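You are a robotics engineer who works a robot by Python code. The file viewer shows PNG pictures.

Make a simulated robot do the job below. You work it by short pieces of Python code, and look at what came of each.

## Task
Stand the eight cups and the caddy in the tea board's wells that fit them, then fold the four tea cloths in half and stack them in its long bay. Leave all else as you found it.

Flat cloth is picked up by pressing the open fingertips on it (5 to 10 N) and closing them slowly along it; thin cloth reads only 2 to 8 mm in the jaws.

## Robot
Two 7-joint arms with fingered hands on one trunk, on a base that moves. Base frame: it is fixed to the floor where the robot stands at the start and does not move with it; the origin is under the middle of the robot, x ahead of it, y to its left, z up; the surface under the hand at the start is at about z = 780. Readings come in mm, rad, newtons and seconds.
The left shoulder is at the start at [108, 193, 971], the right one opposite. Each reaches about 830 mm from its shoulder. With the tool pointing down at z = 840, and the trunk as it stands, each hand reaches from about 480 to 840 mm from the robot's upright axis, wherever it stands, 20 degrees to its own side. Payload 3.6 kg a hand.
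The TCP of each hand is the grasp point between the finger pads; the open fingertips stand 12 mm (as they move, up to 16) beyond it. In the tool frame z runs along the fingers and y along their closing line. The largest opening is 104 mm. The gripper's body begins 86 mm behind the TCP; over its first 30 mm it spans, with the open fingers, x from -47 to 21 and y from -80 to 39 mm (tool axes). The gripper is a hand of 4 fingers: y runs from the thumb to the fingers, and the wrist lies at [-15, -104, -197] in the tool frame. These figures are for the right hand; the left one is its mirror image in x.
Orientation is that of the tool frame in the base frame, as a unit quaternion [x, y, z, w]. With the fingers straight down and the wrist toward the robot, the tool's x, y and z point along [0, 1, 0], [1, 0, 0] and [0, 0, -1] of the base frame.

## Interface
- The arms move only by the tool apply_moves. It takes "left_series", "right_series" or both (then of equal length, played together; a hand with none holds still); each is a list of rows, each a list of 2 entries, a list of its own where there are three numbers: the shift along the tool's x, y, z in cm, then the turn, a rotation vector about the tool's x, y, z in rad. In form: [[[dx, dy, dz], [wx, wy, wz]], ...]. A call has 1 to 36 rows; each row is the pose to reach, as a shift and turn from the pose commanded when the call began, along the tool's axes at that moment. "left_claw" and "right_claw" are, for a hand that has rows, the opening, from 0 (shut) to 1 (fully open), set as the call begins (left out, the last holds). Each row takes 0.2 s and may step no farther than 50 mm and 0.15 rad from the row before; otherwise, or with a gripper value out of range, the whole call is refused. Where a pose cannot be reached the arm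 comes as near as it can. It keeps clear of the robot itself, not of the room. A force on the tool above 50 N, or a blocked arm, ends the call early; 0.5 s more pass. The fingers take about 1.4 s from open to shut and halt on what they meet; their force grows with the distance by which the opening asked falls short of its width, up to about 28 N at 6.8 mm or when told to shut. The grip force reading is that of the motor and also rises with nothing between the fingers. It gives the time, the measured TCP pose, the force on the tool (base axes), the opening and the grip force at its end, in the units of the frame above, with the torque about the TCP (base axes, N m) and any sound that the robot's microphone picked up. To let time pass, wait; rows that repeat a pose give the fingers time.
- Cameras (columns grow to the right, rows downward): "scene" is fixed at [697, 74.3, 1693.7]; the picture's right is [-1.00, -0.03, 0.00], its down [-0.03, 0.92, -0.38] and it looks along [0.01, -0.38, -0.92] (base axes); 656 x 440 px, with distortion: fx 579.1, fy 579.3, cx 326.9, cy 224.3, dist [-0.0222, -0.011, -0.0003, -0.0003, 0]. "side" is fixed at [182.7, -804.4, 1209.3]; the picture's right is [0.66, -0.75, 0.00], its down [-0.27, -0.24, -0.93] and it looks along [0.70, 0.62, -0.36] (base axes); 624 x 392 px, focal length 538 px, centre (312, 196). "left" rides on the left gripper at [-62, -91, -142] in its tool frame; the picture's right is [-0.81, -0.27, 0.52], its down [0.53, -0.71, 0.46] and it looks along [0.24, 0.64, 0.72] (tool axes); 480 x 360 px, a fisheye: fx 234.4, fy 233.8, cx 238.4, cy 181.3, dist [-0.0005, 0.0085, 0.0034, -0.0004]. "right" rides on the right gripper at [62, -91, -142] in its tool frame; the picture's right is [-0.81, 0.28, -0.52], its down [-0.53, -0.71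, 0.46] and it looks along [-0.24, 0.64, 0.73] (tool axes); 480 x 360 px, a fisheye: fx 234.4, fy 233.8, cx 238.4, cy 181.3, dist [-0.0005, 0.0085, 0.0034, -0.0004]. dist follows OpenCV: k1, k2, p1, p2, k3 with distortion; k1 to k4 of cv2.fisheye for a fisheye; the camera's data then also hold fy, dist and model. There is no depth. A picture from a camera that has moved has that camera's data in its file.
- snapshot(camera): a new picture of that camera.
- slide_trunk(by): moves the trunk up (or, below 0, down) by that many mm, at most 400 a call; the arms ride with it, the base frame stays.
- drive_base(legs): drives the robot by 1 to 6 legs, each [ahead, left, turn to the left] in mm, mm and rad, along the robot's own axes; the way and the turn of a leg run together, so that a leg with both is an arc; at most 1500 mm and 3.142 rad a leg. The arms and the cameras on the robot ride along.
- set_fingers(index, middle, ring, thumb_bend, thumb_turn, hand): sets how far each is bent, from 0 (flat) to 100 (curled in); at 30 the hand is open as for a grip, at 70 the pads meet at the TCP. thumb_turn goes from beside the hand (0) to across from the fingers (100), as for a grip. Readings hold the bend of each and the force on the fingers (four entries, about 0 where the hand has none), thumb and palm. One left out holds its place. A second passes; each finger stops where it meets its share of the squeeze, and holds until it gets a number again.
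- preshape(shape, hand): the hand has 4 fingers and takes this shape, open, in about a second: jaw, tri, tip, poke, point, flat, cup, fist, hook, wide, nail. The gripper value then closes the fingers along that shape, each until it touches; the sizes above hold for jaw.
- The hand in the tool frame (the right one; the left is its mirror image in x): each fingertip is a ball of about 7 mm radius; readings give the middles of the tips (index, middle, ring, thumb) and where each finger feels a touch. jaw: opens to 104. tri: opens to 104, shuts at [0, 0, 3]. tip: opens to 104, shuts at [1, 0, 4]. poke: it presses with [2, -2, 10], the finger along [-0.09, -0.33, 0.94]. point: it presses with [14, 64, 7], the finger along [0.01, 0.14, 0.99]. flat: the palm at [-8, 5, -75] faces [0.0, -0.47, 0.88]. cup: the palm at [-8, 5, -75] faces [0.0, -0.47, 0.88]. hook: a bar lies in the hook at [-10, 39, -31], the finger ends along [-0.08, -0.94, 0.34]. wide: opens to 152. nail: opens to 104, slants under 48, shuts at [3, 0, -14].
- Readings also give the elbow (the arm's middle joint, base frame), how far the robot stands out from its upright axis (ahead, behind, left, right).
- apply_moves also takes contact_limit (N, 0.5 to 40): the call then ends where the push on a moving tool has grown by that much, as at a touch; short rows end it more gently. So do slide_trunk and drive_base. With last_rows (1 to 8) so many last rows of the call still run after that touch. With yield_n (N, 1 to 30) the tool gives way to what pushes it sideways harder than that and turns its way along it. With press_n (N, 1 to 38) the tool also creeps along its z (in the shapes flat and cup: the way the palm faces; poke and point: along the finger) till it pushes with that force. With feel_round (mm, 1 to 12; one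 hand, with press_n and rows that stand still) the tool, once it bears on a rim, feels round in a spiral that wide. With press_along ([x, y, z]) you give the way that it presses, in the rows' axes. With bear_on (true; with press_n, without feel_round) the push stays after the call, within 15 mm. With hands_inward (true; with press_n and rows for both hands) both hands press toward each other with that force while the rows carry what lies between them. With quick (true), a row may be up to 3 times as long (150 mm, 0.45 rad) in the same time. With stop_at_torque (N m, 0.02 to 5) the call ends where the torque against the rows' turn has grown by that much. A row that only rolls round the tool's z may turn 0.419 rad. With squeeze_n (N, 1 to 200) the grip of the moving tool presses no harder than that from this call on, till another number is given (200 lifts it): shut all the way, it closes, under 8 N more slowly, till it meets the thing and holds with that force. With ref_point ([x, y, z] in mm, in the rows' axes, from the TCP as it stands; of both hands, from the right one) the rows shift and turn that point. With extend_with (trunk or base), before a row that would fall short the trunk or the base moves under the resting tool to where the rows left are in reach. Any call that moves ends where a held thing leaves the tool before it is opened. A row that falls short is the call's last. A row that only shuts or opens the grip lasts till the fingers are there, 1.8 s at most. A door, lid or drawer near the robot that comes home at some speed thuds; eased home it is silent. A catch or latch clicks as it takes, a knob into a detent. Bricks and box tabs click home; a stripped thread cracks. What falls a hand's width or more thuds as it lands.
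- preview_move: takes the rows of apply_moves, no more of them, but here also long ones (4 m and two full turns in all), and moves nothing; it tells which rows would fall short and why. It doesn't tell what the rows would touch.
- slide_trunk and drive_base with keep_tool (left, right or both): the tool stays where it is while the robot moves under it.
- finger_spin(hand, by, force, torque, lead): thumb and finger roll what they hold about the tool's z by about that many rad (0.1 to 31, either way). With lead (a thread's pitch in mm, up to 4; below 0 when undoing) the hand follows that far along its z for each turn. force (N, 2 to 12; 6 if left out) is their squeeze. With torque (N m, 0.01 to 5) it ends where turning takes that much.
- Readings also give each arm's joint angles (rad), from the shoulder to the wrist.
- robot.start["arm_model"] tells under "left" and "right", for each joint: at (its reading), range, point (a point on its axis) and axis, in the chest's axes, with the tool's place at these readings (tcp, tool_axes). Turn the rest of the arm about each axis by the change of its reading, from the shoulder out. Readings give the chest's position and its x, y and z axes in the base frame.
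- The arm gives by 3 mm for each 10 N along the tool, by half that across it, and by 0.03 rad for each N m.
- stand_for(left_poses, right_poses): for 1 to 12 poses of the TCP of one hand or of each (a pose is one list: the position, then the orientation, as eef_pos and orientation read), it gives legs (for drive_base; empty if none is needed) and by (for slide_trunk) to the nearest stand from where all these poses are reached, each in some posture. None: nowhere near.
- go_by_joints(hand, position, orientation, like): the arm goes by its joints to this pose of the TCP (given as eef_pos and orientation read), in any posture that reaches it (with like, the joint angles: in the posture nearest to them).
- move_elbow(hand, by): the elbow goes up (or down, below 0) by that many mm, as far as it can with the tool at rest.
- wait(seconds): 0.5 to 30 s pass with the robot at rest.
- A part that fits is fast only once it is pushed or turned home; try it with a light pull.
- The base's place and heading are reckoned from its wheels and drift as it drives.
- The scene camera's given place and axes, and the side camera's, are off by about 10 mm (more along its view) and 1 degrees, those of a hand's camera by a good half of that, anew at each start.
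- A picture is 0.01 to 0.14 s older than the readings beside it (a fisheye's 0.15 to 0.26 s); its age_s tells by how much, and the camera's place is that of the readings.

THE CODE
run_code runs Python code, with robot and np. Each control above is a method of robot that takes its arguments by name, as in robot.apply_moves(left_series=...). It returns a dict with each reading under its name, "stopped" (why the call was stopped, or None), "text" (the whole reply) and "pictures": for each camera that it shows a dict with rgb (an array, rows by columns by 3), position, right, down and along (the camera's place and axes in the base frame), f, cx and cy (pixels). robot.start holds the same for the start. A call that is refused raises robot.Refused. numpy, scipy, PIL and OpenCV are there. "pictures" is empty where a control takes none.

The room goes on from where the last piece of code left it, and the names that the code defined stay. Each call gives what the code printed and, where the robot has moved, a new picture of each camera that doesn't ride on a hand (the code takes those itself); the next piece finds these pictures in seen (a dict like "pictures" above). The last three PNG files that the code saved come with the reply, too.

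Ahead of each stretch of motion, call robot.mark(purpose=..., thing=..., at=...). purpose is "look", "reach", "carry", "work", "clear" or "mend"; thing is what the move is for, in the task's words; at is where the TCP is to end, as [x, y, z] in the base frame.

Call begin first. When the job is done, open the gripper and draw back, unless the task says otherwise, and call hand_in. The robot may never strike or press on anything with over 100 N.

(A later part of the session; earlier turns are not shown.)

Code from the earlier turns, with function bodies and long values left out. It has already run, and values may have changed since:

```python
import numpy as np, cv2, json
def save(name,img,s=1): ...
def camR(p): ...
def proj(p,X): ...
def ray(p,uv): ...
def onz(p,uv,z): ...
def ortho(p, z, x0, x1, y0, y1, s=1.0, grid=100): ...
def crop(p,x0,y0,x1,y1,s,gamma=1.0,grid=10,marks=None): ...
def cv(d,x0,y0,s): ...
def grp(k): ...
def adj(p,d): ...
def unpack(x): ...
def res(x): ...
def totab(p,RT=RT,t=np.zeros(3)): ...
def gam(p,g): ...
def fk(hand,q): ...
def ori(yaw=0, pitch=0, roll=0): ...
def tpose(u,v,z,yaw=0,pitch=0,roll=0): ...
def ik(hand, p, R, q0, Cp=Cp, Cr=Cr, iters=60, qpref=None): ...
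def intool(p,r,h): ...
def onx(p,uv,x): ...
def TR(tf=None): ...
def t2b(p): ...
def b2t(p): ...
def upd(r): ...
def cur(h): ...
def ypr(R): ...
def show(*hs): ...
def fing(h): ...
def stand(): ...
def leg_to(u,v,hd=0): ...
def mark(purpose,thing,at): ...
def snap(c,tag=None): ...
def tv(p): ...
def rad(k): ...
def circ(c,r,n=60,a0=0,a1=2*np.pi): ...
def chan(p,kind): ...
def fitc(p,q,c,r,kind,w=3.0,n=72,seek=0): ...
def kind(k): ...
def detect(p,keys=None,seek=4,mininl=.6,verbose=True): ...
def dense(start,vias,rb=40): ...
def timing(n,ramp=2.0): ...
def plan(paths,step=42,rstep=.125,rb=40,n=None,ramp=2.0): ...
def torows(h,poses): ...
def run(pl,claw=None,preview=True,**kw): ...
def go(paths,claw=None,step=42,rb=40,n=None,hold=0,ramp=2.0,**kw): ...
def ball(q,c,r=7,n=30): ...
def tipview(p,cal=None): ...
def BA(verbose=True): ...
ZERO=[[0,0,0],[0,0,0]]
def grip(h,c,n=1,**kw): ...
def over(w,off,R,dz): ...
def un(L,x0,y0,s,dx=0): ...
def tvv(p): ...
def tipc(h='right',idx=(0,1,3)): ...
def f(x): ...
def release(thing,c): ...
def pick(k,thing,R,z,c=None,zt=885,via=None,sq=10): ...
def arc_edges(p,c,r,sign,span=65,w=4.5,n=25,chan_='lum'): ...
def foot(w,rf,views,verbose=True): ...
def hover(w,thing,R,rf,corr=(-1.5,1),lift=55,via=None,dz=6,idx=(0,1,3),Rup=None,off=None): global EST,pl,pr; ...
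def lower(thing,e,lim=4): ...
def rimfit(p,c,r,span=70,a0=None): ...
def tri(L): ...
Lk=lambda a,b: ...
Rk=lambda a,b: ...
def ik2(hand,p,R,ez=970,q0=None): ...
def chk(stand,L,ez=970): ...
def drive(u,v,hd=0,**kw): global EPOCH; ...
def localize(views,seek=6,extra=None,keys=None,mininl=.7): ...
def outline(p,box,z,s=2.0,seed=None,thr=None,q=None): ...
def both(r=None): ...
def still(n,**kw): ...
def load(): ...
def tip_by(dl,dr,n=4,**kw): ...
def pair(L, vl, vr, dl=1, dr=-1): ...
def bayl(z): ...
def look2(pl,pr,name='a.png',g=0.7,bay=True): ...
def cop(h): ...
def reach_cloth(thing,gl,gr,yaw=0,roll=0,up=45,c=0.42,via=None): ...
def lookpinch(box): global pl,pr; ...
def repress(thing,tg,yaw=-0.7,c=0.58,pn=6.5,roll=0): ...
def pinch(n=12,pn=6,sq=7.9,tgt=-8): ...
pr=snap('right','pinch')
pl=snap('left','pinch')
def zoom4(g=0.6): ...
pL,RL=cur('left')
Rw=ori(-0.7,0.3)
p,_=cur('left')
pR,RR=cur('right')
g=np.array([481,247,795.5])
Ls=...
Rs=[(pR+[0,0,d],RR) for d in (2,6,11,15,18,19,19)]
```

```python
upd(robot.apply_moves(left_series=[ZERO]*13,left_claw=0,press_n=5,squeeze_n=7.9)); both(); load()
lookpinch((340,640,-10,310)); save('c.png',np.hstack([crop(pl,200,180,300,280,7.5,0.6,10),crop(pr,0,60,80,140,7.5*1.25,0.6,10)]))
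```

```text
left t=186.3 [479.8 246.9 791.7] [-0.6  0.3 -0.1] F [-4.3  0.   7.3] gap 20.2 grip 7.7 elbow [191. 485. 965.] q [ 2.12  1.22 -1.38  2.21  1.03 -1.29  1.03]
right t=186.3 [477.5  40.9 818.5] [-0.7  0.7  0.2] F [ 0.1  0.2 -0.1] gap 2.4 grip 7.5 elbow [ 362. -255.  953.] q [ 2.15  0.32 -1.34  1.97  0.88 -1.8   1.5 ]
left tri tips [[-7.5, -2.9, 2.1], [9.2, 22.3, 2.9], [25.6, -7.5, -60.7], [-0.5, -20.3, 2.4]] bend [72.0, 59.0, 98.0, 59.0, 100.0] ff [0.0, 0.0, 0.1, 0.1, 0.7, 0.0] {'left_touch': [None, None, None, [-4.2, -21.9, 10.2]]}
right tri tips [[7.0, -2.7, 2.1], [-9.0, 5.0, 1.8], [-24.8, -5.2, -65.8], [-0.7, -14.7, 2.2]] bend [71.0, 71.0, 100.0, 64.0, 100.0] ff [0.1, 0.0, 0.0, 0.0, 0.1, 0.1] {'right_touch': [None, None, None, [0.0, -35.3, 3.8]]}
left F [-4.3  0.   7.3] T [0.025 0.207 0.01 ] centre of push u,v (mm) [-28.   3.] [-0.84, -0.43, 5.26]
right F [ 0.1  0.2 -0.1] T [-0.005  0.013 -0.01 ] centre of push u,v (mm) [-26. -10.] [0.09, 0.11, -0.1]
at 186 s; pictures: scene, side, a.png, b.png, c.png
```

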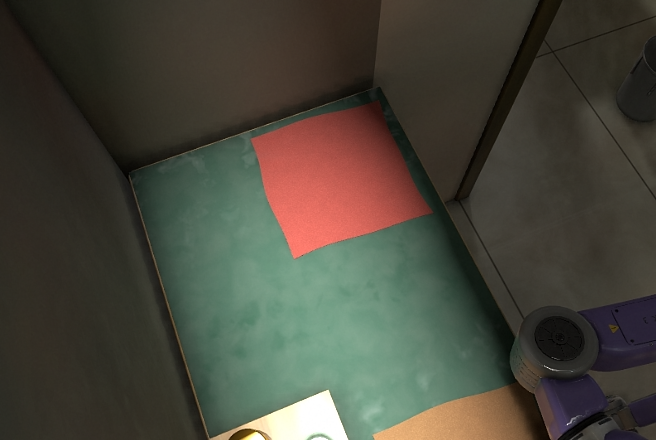

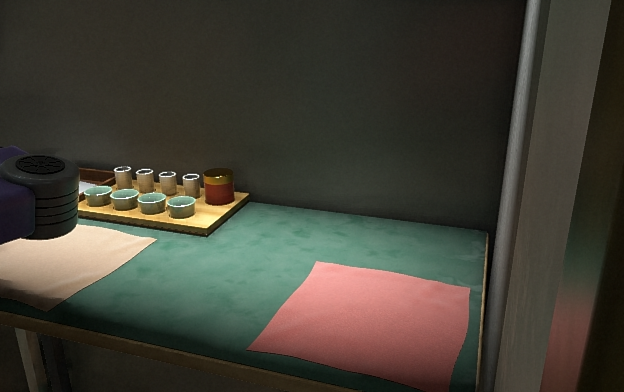

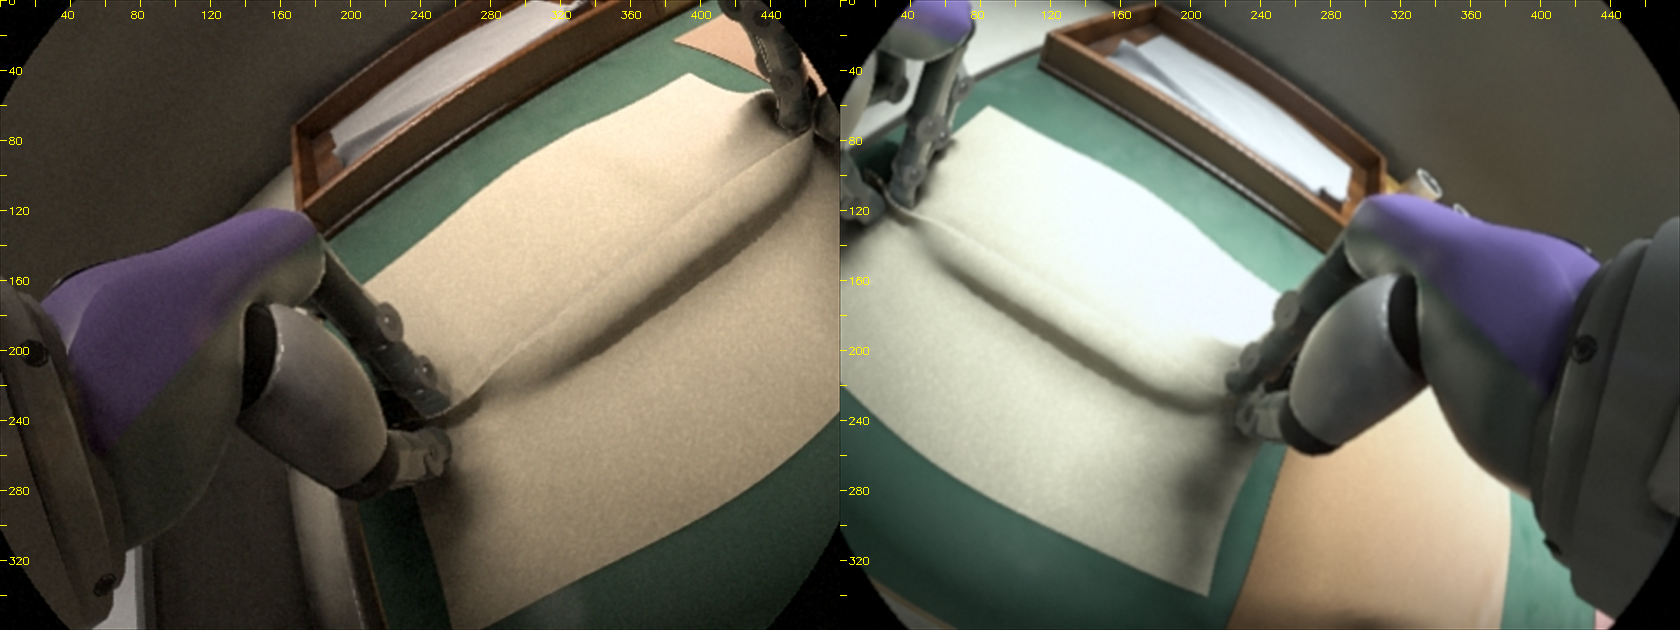

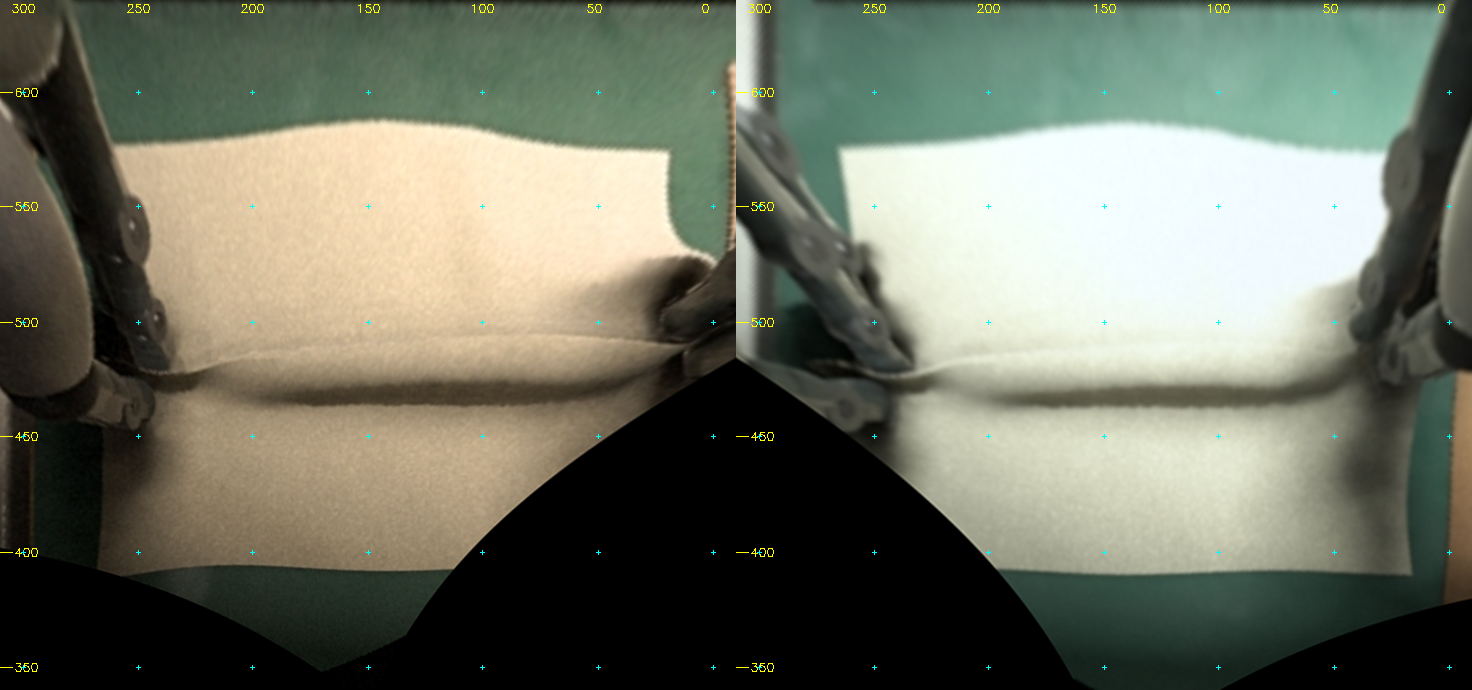

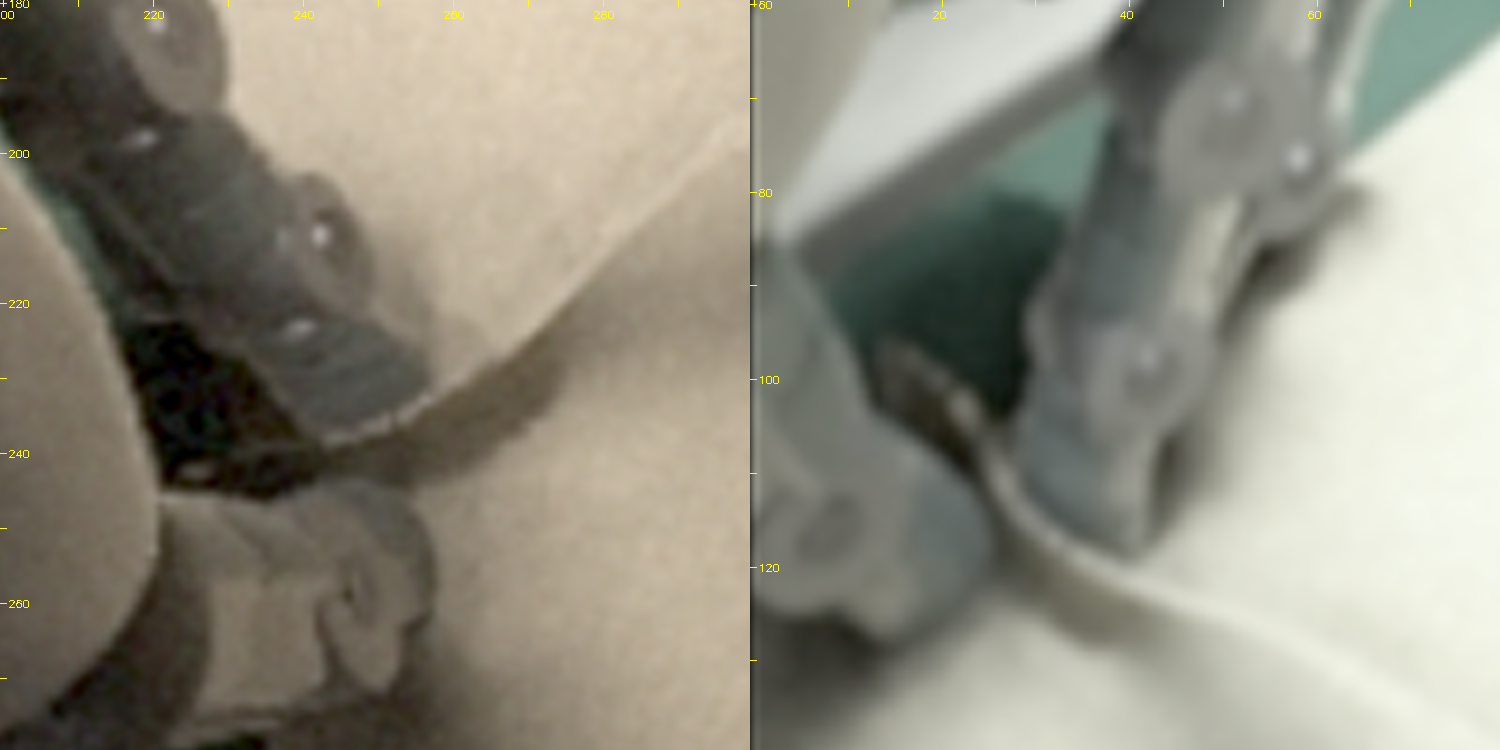

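```python
pL,RL=cur('left'); mark('work','cream tea cloth',pL+[0,0,28])
run({'left':[(pL+[0,0,d],RL) for d in (1.2,2.2,2.6,3,4,7,12,19,25,29)]},preview=False); both()
lookpinch((340,640,-10,310))
```

```text
left t=188.8 [480.7 247.  818.6] [-0.6  0.5 -0.2] F [-0.2 -0.1 -0.1] gap 9.3 grip 7.9 elbow [193. 484. 972.] q [ 2.17  1.22 -1.34  2.2   1.09 -1.35  1.  ]
right t=188.8 [477.9  40.8 818.4] [-0.7  0.5  0.2] F [0.2 0.1 0.1] gap 2.4 grip 6.8 elbow [ 362. -255.  953.] q [ 2.15  0.32 -1.34  1.97  0.88 -1.8   1.5 ]
left tri tips [[-7.9, -2.2, 2.4], [9.3, 14.0, 2.0], [26.2, -4.3, -66.6], [-0.2, -14.2, 2.2]] bend [71.0, 66.0, 100.0, 64.0, 100.0] ff [0.0, 0.0, 0.0, 0.1, 0.0, 0.0] {'left_touch': [None, None, None, [-4.2, -21.9, 10.2]]}
right tri tips [[8.2, -2.1, 1.6], [-9.0, 5.0, 1.8], [-24.8, -5.2, -65.8], [-0.7, -14.7, 2.2]] bend [71.0, 71.0, 100.0, 64.0, 100.0] ff [0.0, 0.0, 0.0, 0.1, 0.1, 0.0] {'right_touch': [None, None, None, [0.0, -35.3, 3.8]]}
at 190 s; pictures: scene, side, a.png, b.png
```

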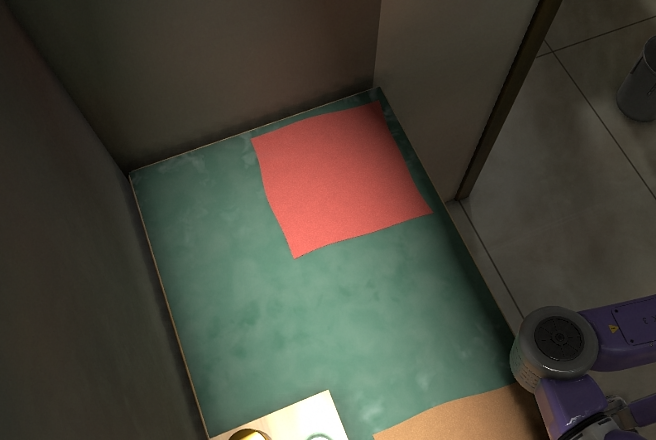

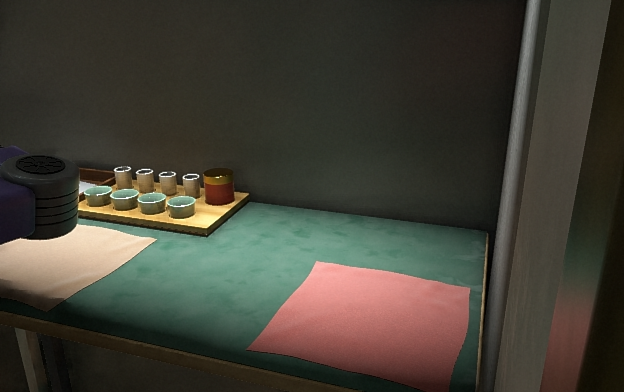

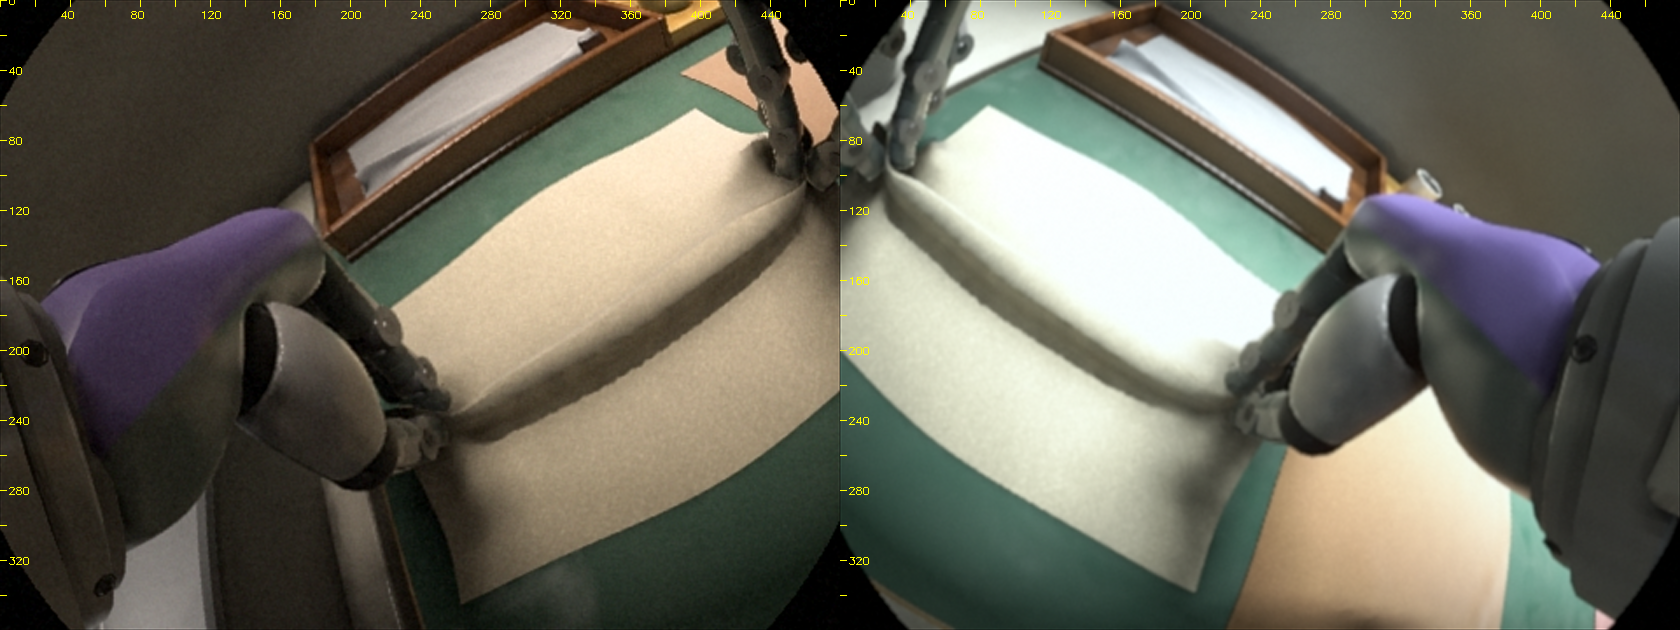

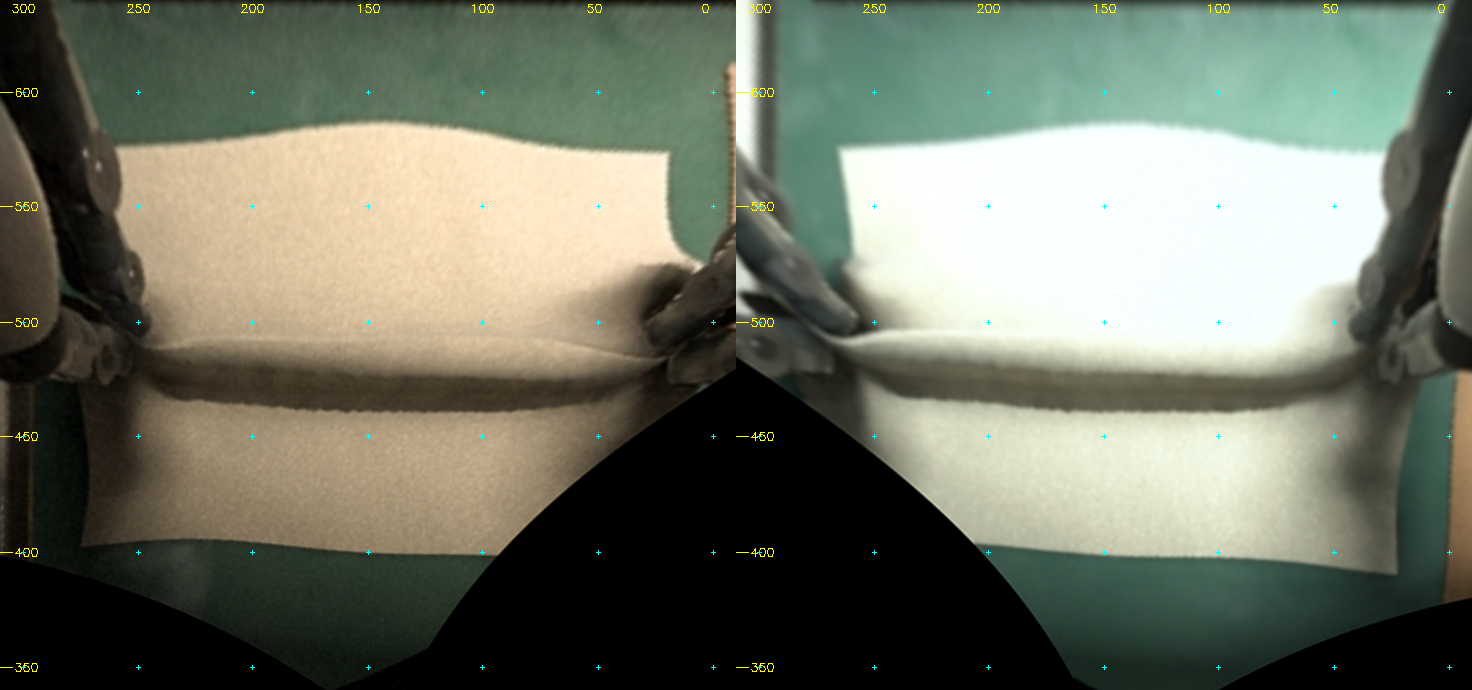

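```python
pL,RL=cur('left'); pR,RR=cur('right'); R6=ori(-0.7,6)
mark('mend','cream tea cloth',[488,41,798])
go({'left':[(pL+[7,0,-9],ori(-.7,2))],'right':[(pR+[8,0,-9],ori(-.7,2))]},step=6)
pL,RL=cur('left'); pR,RR=cur('right')
gl=np.array([489,247,801.]); gr=np.array([486,42,801.])
mk_=lambda p,g:[(p+[0,0,1],ori(-.7,2)),(p+[0,0,4],ori(-.7,3)),(p+[0,0,7],ori(-.7,4)),(g+[0,0,14],ori(-.7,5)),(g+[0,0,11],R6),(g+[0,0,6],R6),(g+[0,0,2],R6),(g,R6)]
run({'left':mk_(pL,gl),'right':mk_(pR,gr)},claw={'left':1,'right':1})
still(4,press_n=5); both(); load()
lookpinch((340,640,-10,310))
```

```text
left t=194.6 [489.6 247.1 795.6] [-0.8  5.7 -0.2] F [ 0.9 -0.2  5.9] gap 103.8 grip 0.1 elbow [184. 487. 961.] q [ 2.08  1.24 -1.35  2.24  0.92 -1.24  1.06]
right t=194.6 [486.4  41.7 795.2] [-0.7  5.7 -0.2] F [ 0.3 -0.1  4.4] gap 97.6 grip 0.1 elbow [ 360. -259.  936.] q [ 2.1   0.33 -1.41  2.01  0.73 -1.76  1.54]
left tri tips [[-8.8, 59.3, 3.8], [9.1, 59.0, 4.2], [24.7, -6.9, -55.9], [-0.1, -60.2, 1.1]] bend [30.0, 30.0, 95.0, 30.0, 97.0] ff [0.0, 0.0, 0.1, 0.0, 0.0, 0.0] {'left_touch': [None, None, None, [-4.2, -21.9, 10.2]]}
right tri tips [[9.0, 58.0, 3.3], [-8.2, 58.7, 4.2], [-25.0, -6.9, -55.5], [0.0, -59.7, 1.1]] bend [30.0, 30.0, 95.0, 35.0, 97.0] ff [0.0, 0.0, 0.0, 0.1, 0.1, 0.0] {'right_touch': [None, None, None, [0.0, -35.3, 3.8]]}
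left F [ 0.9 -0.2  5.9] T [0.005 0.336 0.02 ] centre of push u,v (mm) [-57.   1.] [0.32, -0.08, 2.43]
right F [ 0.3 -0.1  4.4] T [-0.004  0.242  0.01 ] centre of push u,v (mm) [-55.  -1.] [0.09, 0.11, 1.6]
at 196 s; pictures: scene, side, a.png, b.png
```

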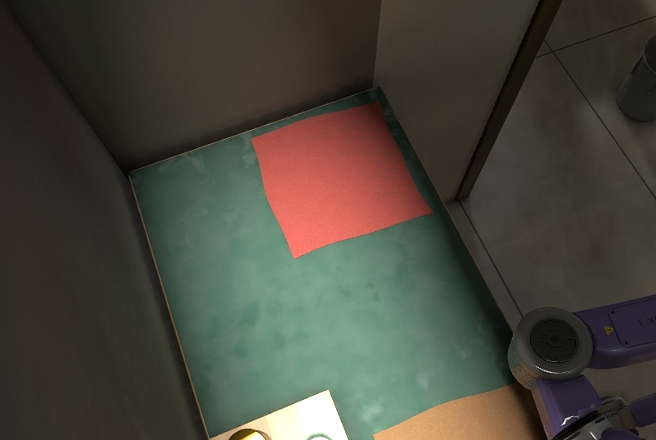

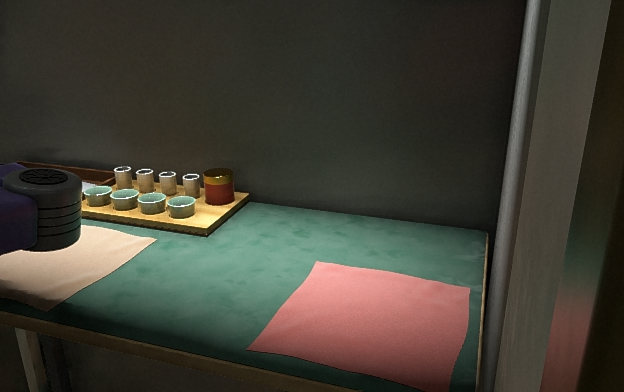

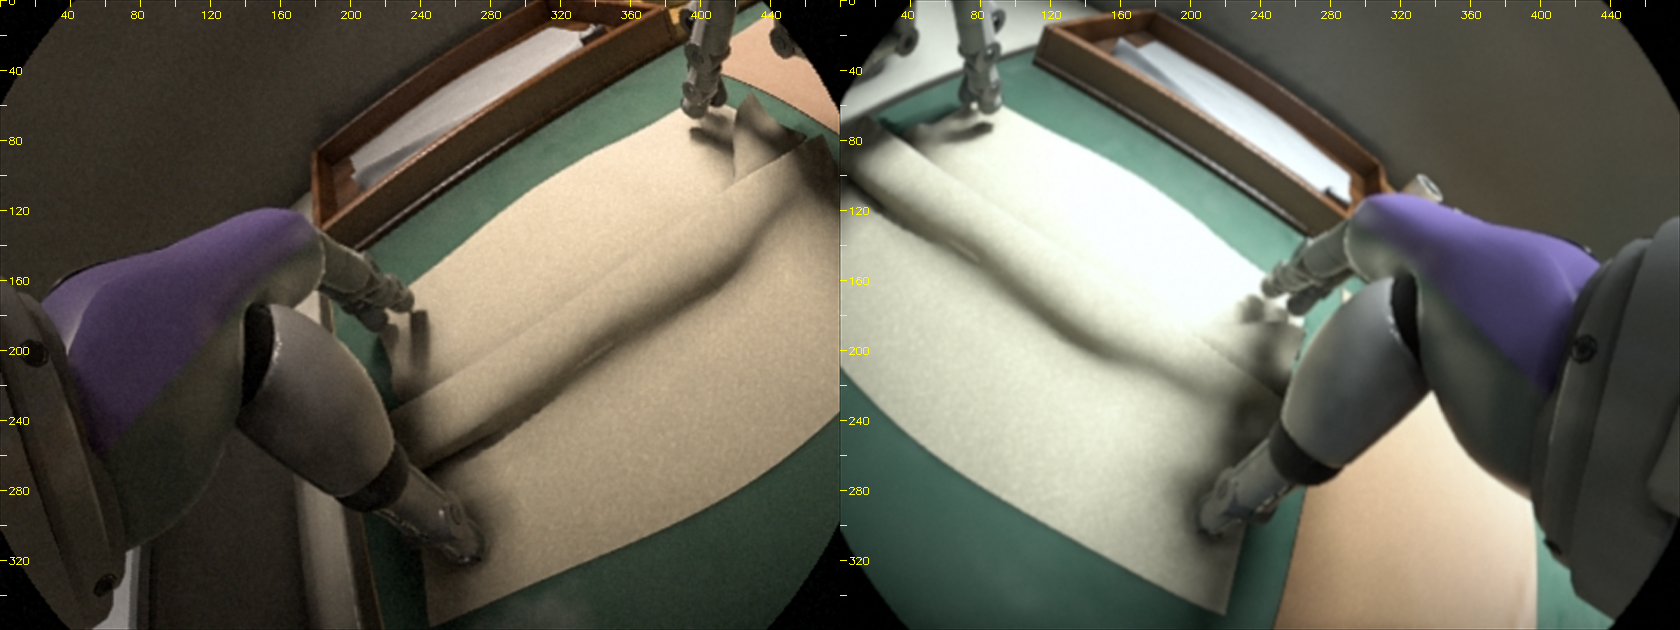

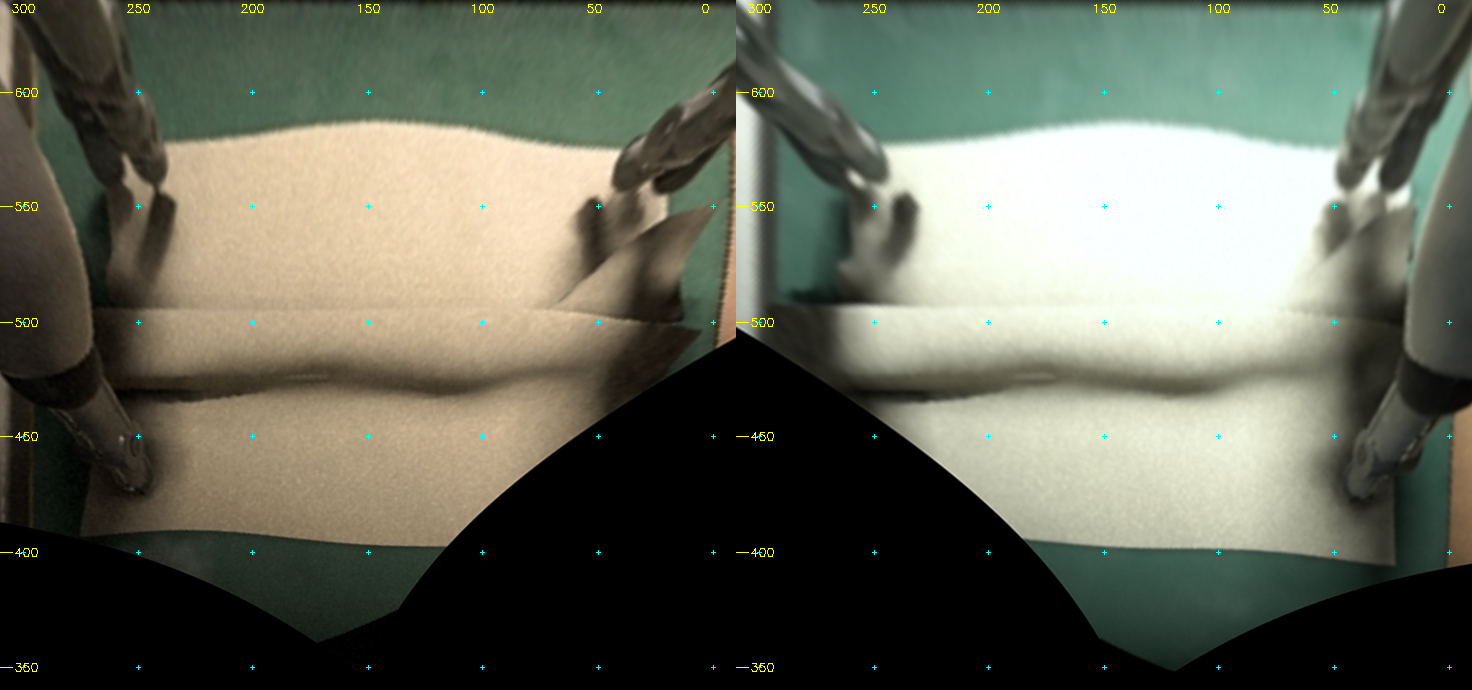

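```python
pL,RL=cur('left'); pR,RR=cur('right'); f=timing(8,2)
mark('mend','cream tea cloth',pR-[19,0,0])
run({'left':[(pL-[25*a,0,0],RL) for a in f],'right':[(pR-[19*a,0,0],RR) for a in f]},preview=False,press_n=5); show(); load()
lookpinch((340,640,-10,310))
```

```text
left t=198.1 [466.2 247.5 796.9] [-0.9  6.1 -0.2] F [4.2 1.1 6.4] gap 92.8 grip 0.1 elbow [168. 495. 963.] q [ 2.06  1.3  -1.34  2.33  0.91 -1.25  1.09]
right t=198.1 [469.   41.3 796.4] [-0.8  5.7 -0.3] F [ 4.4 -1.4  6.9] gap 91.4 grip 0.0 elbow [ 360. -258.  934.] q [ 2.1   0.33 -1.4   2.07  0.74 -1.81  1.57]
left F [4.2 1.1 6.4] T [ 0.017  0.265 -0.06 ] centre of push u,v (mm) [-41.   3.] [0.32, -0.08, 2.43]
right F [ 4.4 -1.4  6.9] T [-0.011  0.299  0.05 ] centre of push u,v (mm) [-43.  -2.] [0.09, 0.11, 1.6]
at 199 s; pictures: scene, side, a.png, b.png
```

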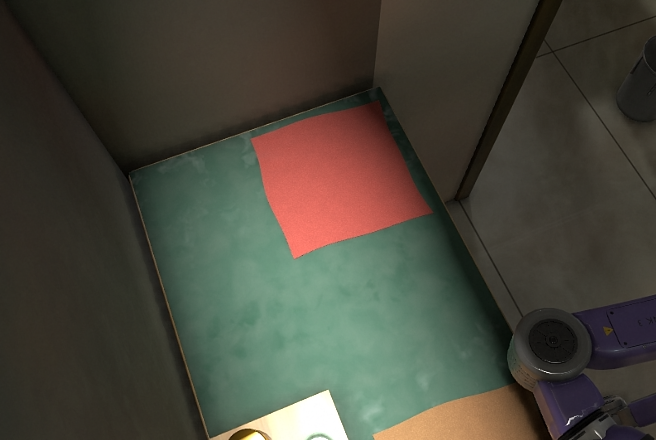

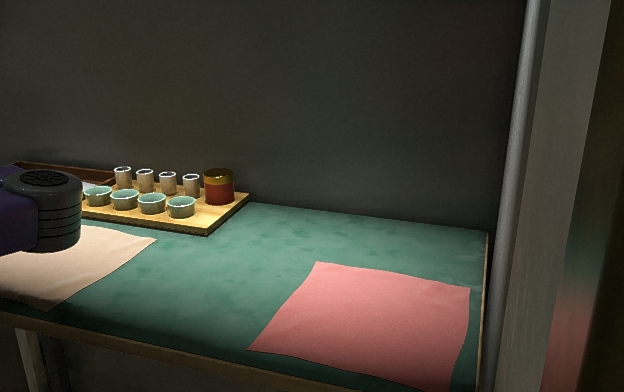

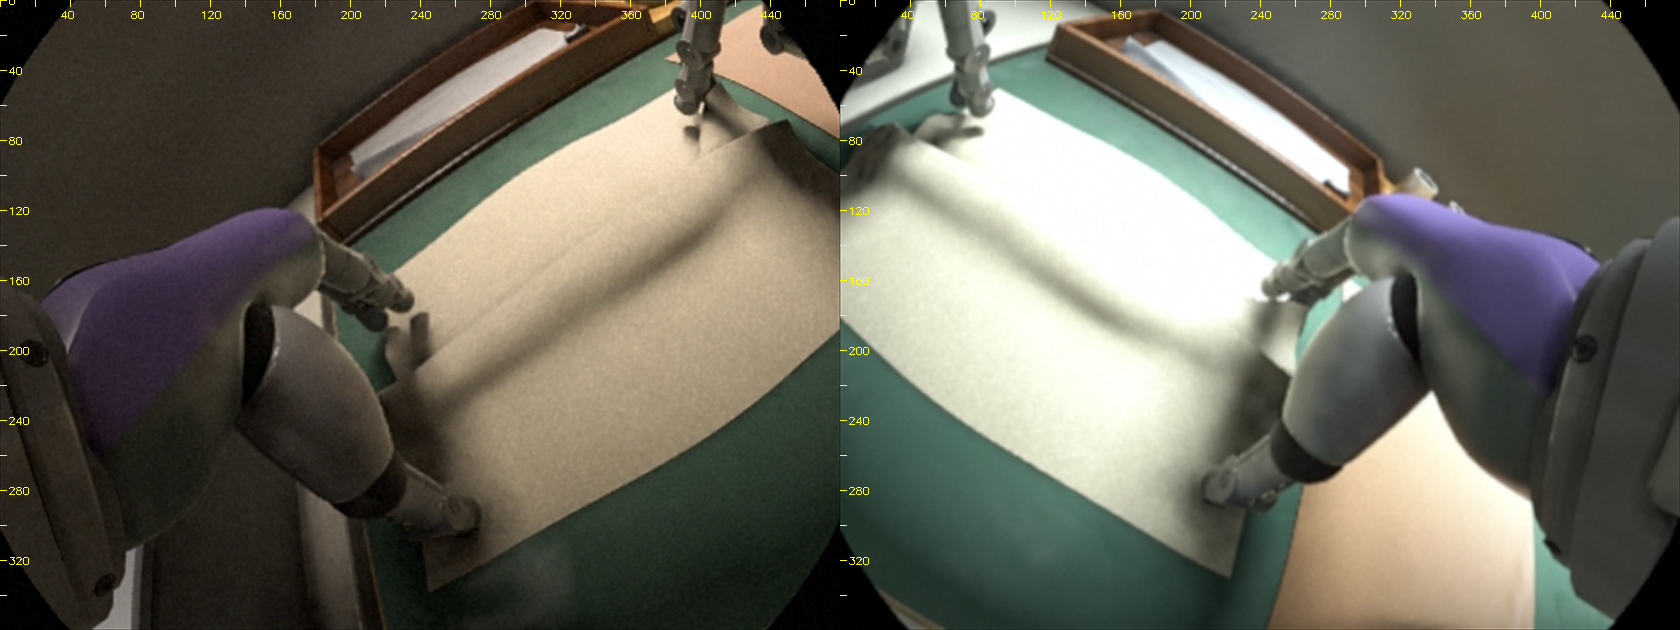

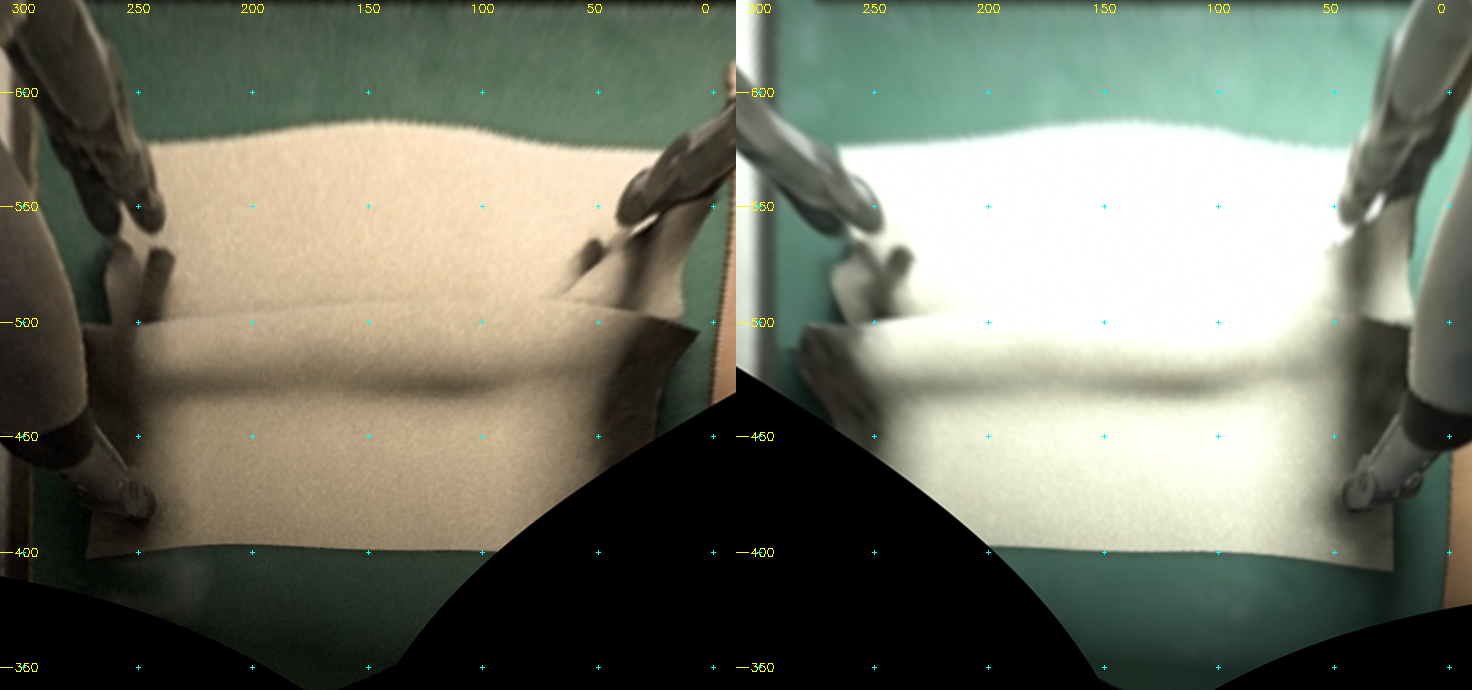

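```python
pL,RL=cur('left'); pR,RR=cur('right'); f=timing(4,1.5)
run({'left':[(pL-[4*a,0,0],RL) for a in f],'right':[(pR-[11*a,0,0],RR) for a in f]},preview=False,press_n=5)
pL,RL=cur('left'); pR,RR=cur('right'); Rw=ori(-.7,.3)
gl=np.array([484,246,796.]); gr=np.array([481,43,796.])
mark('mend','cream tea cloth',gr)
go({'left':[(pL+[3,0,12],ori(-.7,4),5),(gl+[0,0,12],Rw,5),(gl+[0,0,8],Rw)],'right':[(pR+[3,0,12],ori(-.7,4),5),(gr+[0,0,12],Rw,5),(gr+[0,0,8],Rw)]},step=9); show()
lookpinch((340,640,-10,310))
```

```text
left t=204.7 [482.5 245.4 801.7] [-0.6  0.8  0.2] F [ 0.1 -0.   0.1] gap 99.0 grip 0.0 elbow [192. 484. 964.] q [ 2.1   1.21 -1.32  2.2   1.04 -1.32  1.01]
right t=204.7 [478.9  43.1 801.4] [-0.7  0.8  0.4] F [ 0.1 -0.   0.2] gap 101.8 grip 0.0 elbow [ 362. -255.  953.] q [ 2.15  0.32 -1.4   1.97  0.87 -1.75  1.53]
at 205 s; pictures: scene, side, a.png, b.png
```

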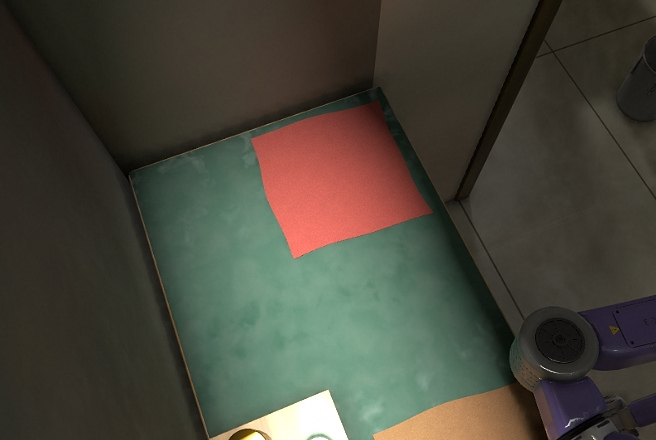

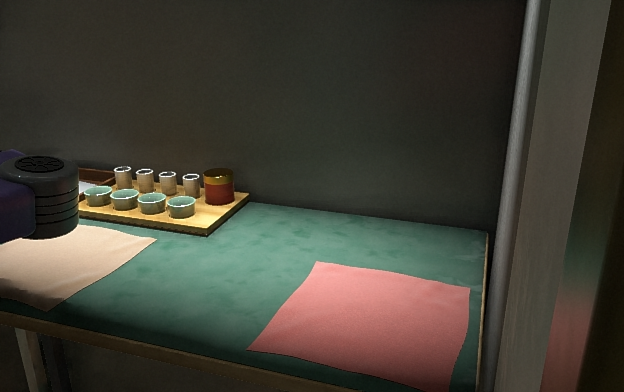

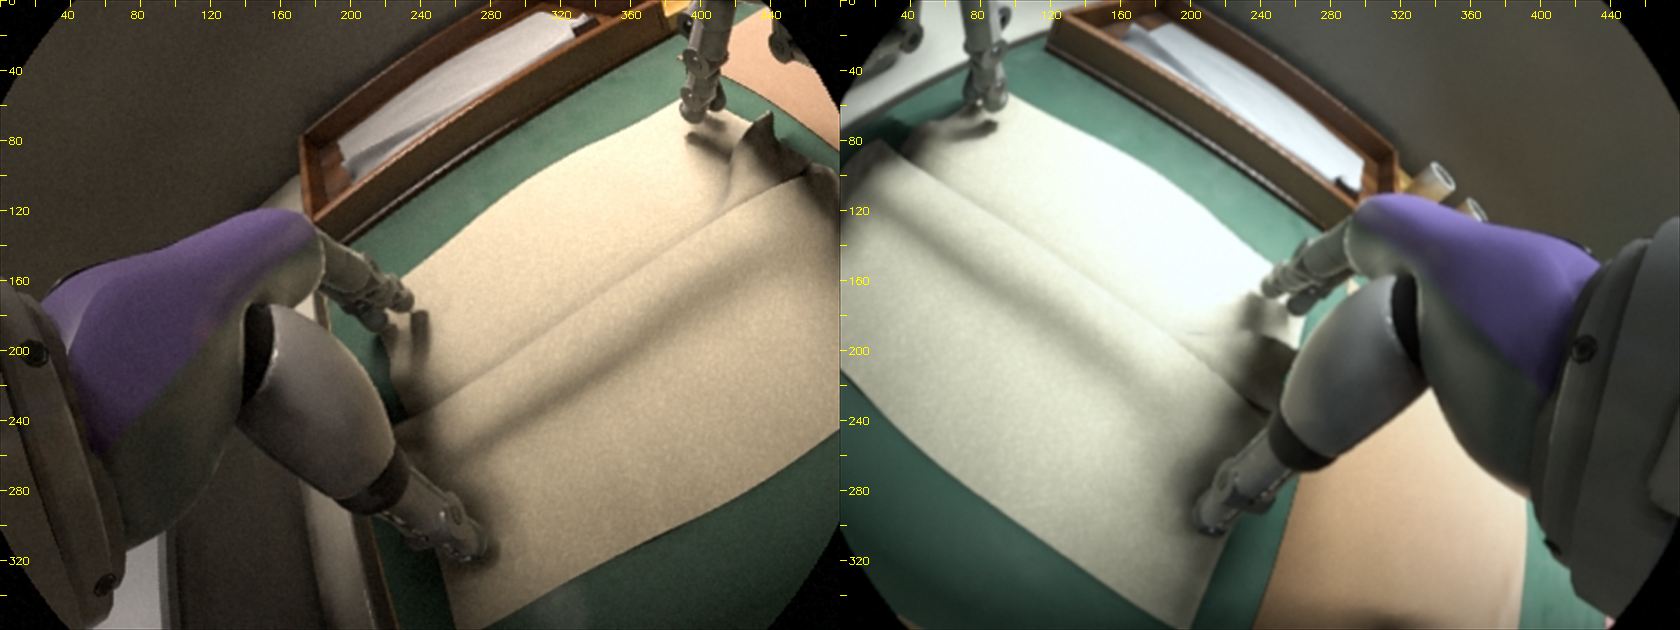

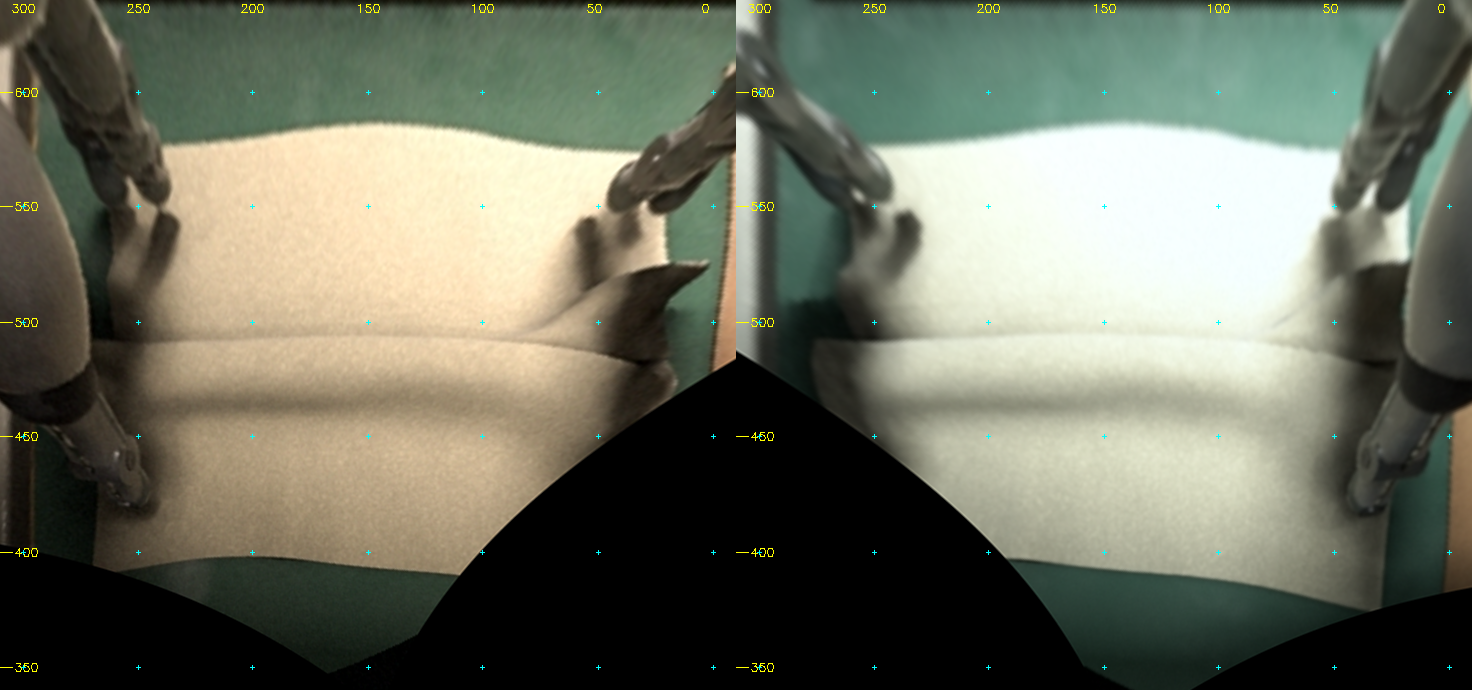

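```python
pL,RL=cur('left'); pR,RR=cur('right'); Rw=ori(-.7,-3)
gl=np.array([473.5,245,797.]); gr=np.array([472.5,52,797.])
mark('mend','cream tea cloth',gr)
go({'left':[(np.r_[pL[:2]*.6+gl[:2]*.4,816],ori(-.7,-1))],'right':[(np.r_[pR[:2]*.6+gr[:2]*.4,818],ori(-.7,-1))]},step=10)
mk_=lambda h,g:[(np.r_[cur(h)[0][:2]*(1-a)+g[:2]*a,z],Rw) for a,z in((.3,818),(.7,818),(1,817),(1,813),(1,806),(1,800),(1,797))]
run({'left':mk_('left',gl),'right':mk_('right',gr)},claw={'left':0.40,'right':0.40},squeeze_n=14)
still(4,press_n=3.5); both(); load()
lookpinch((340,640,-10,310))
```

```text
left t=208.6 [473.9 244.6 793.5] [-0.9 -2.7  0. ] F [ 0.4 -0.2  3. ] gap 41.3 grip 0.1 elbow [195. 483. 961.] q [ 2.08  1.2  -1.31  2.19  1.08 -1.35  0.99]
right t=208.6 [472.7  52.7 794.5] [-0.7 -2.8 -0.2] F [0.8 0.1 2.9] gap 41.8 grip 0.1 elbow [ 364. -246.  945.] q [ 2.13  0.29 -1.38  1.93  0.91 -1.75  1.52]
left tri tips [[-9.2, 28.6, 2.4], [9.2, 26.8, 3.5], [25.1, -7.2, -54.4], [-0.1, -28.5, 2.6]] bend [55.0, 55.0, 95.0, 55.0, 100.0] ff [0.0, 0.0, 0.1, 0.0, 0.0, 0.0] {'left_touch': [None, None, None, [-4.2, -21.9, 10.2]]}
right tri tips [[9.3, 27.8, 4.8], [-7.3, 28.4, 3.6], [-25.0, -6.9, -55.5], [0.1, -29.6, 2.3]] bend [54.0, 54.0, 95.0, 53.0, 100.0] ff [0.0, 0.1, 0.0, 0.0, 0.0, 0.1] {'right_touch': [None, None, None, [0.0, -35.3, 3.8]]}
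left F [ 0.4 -0.2  3. ] T [ 0.048 -0.065  0.02 ] centre of push u,v (mm) [22. 16.] [0.23, -0.03, 1.5]
right F [0.8 0.1 2.9] T [-0.01  -0.072  0.02 ] centre of push u,v (mm) [25. -3.] [0.26, 0.17, 1.5]
at 209 s; pictures: scene, side, a.png, b.png
```

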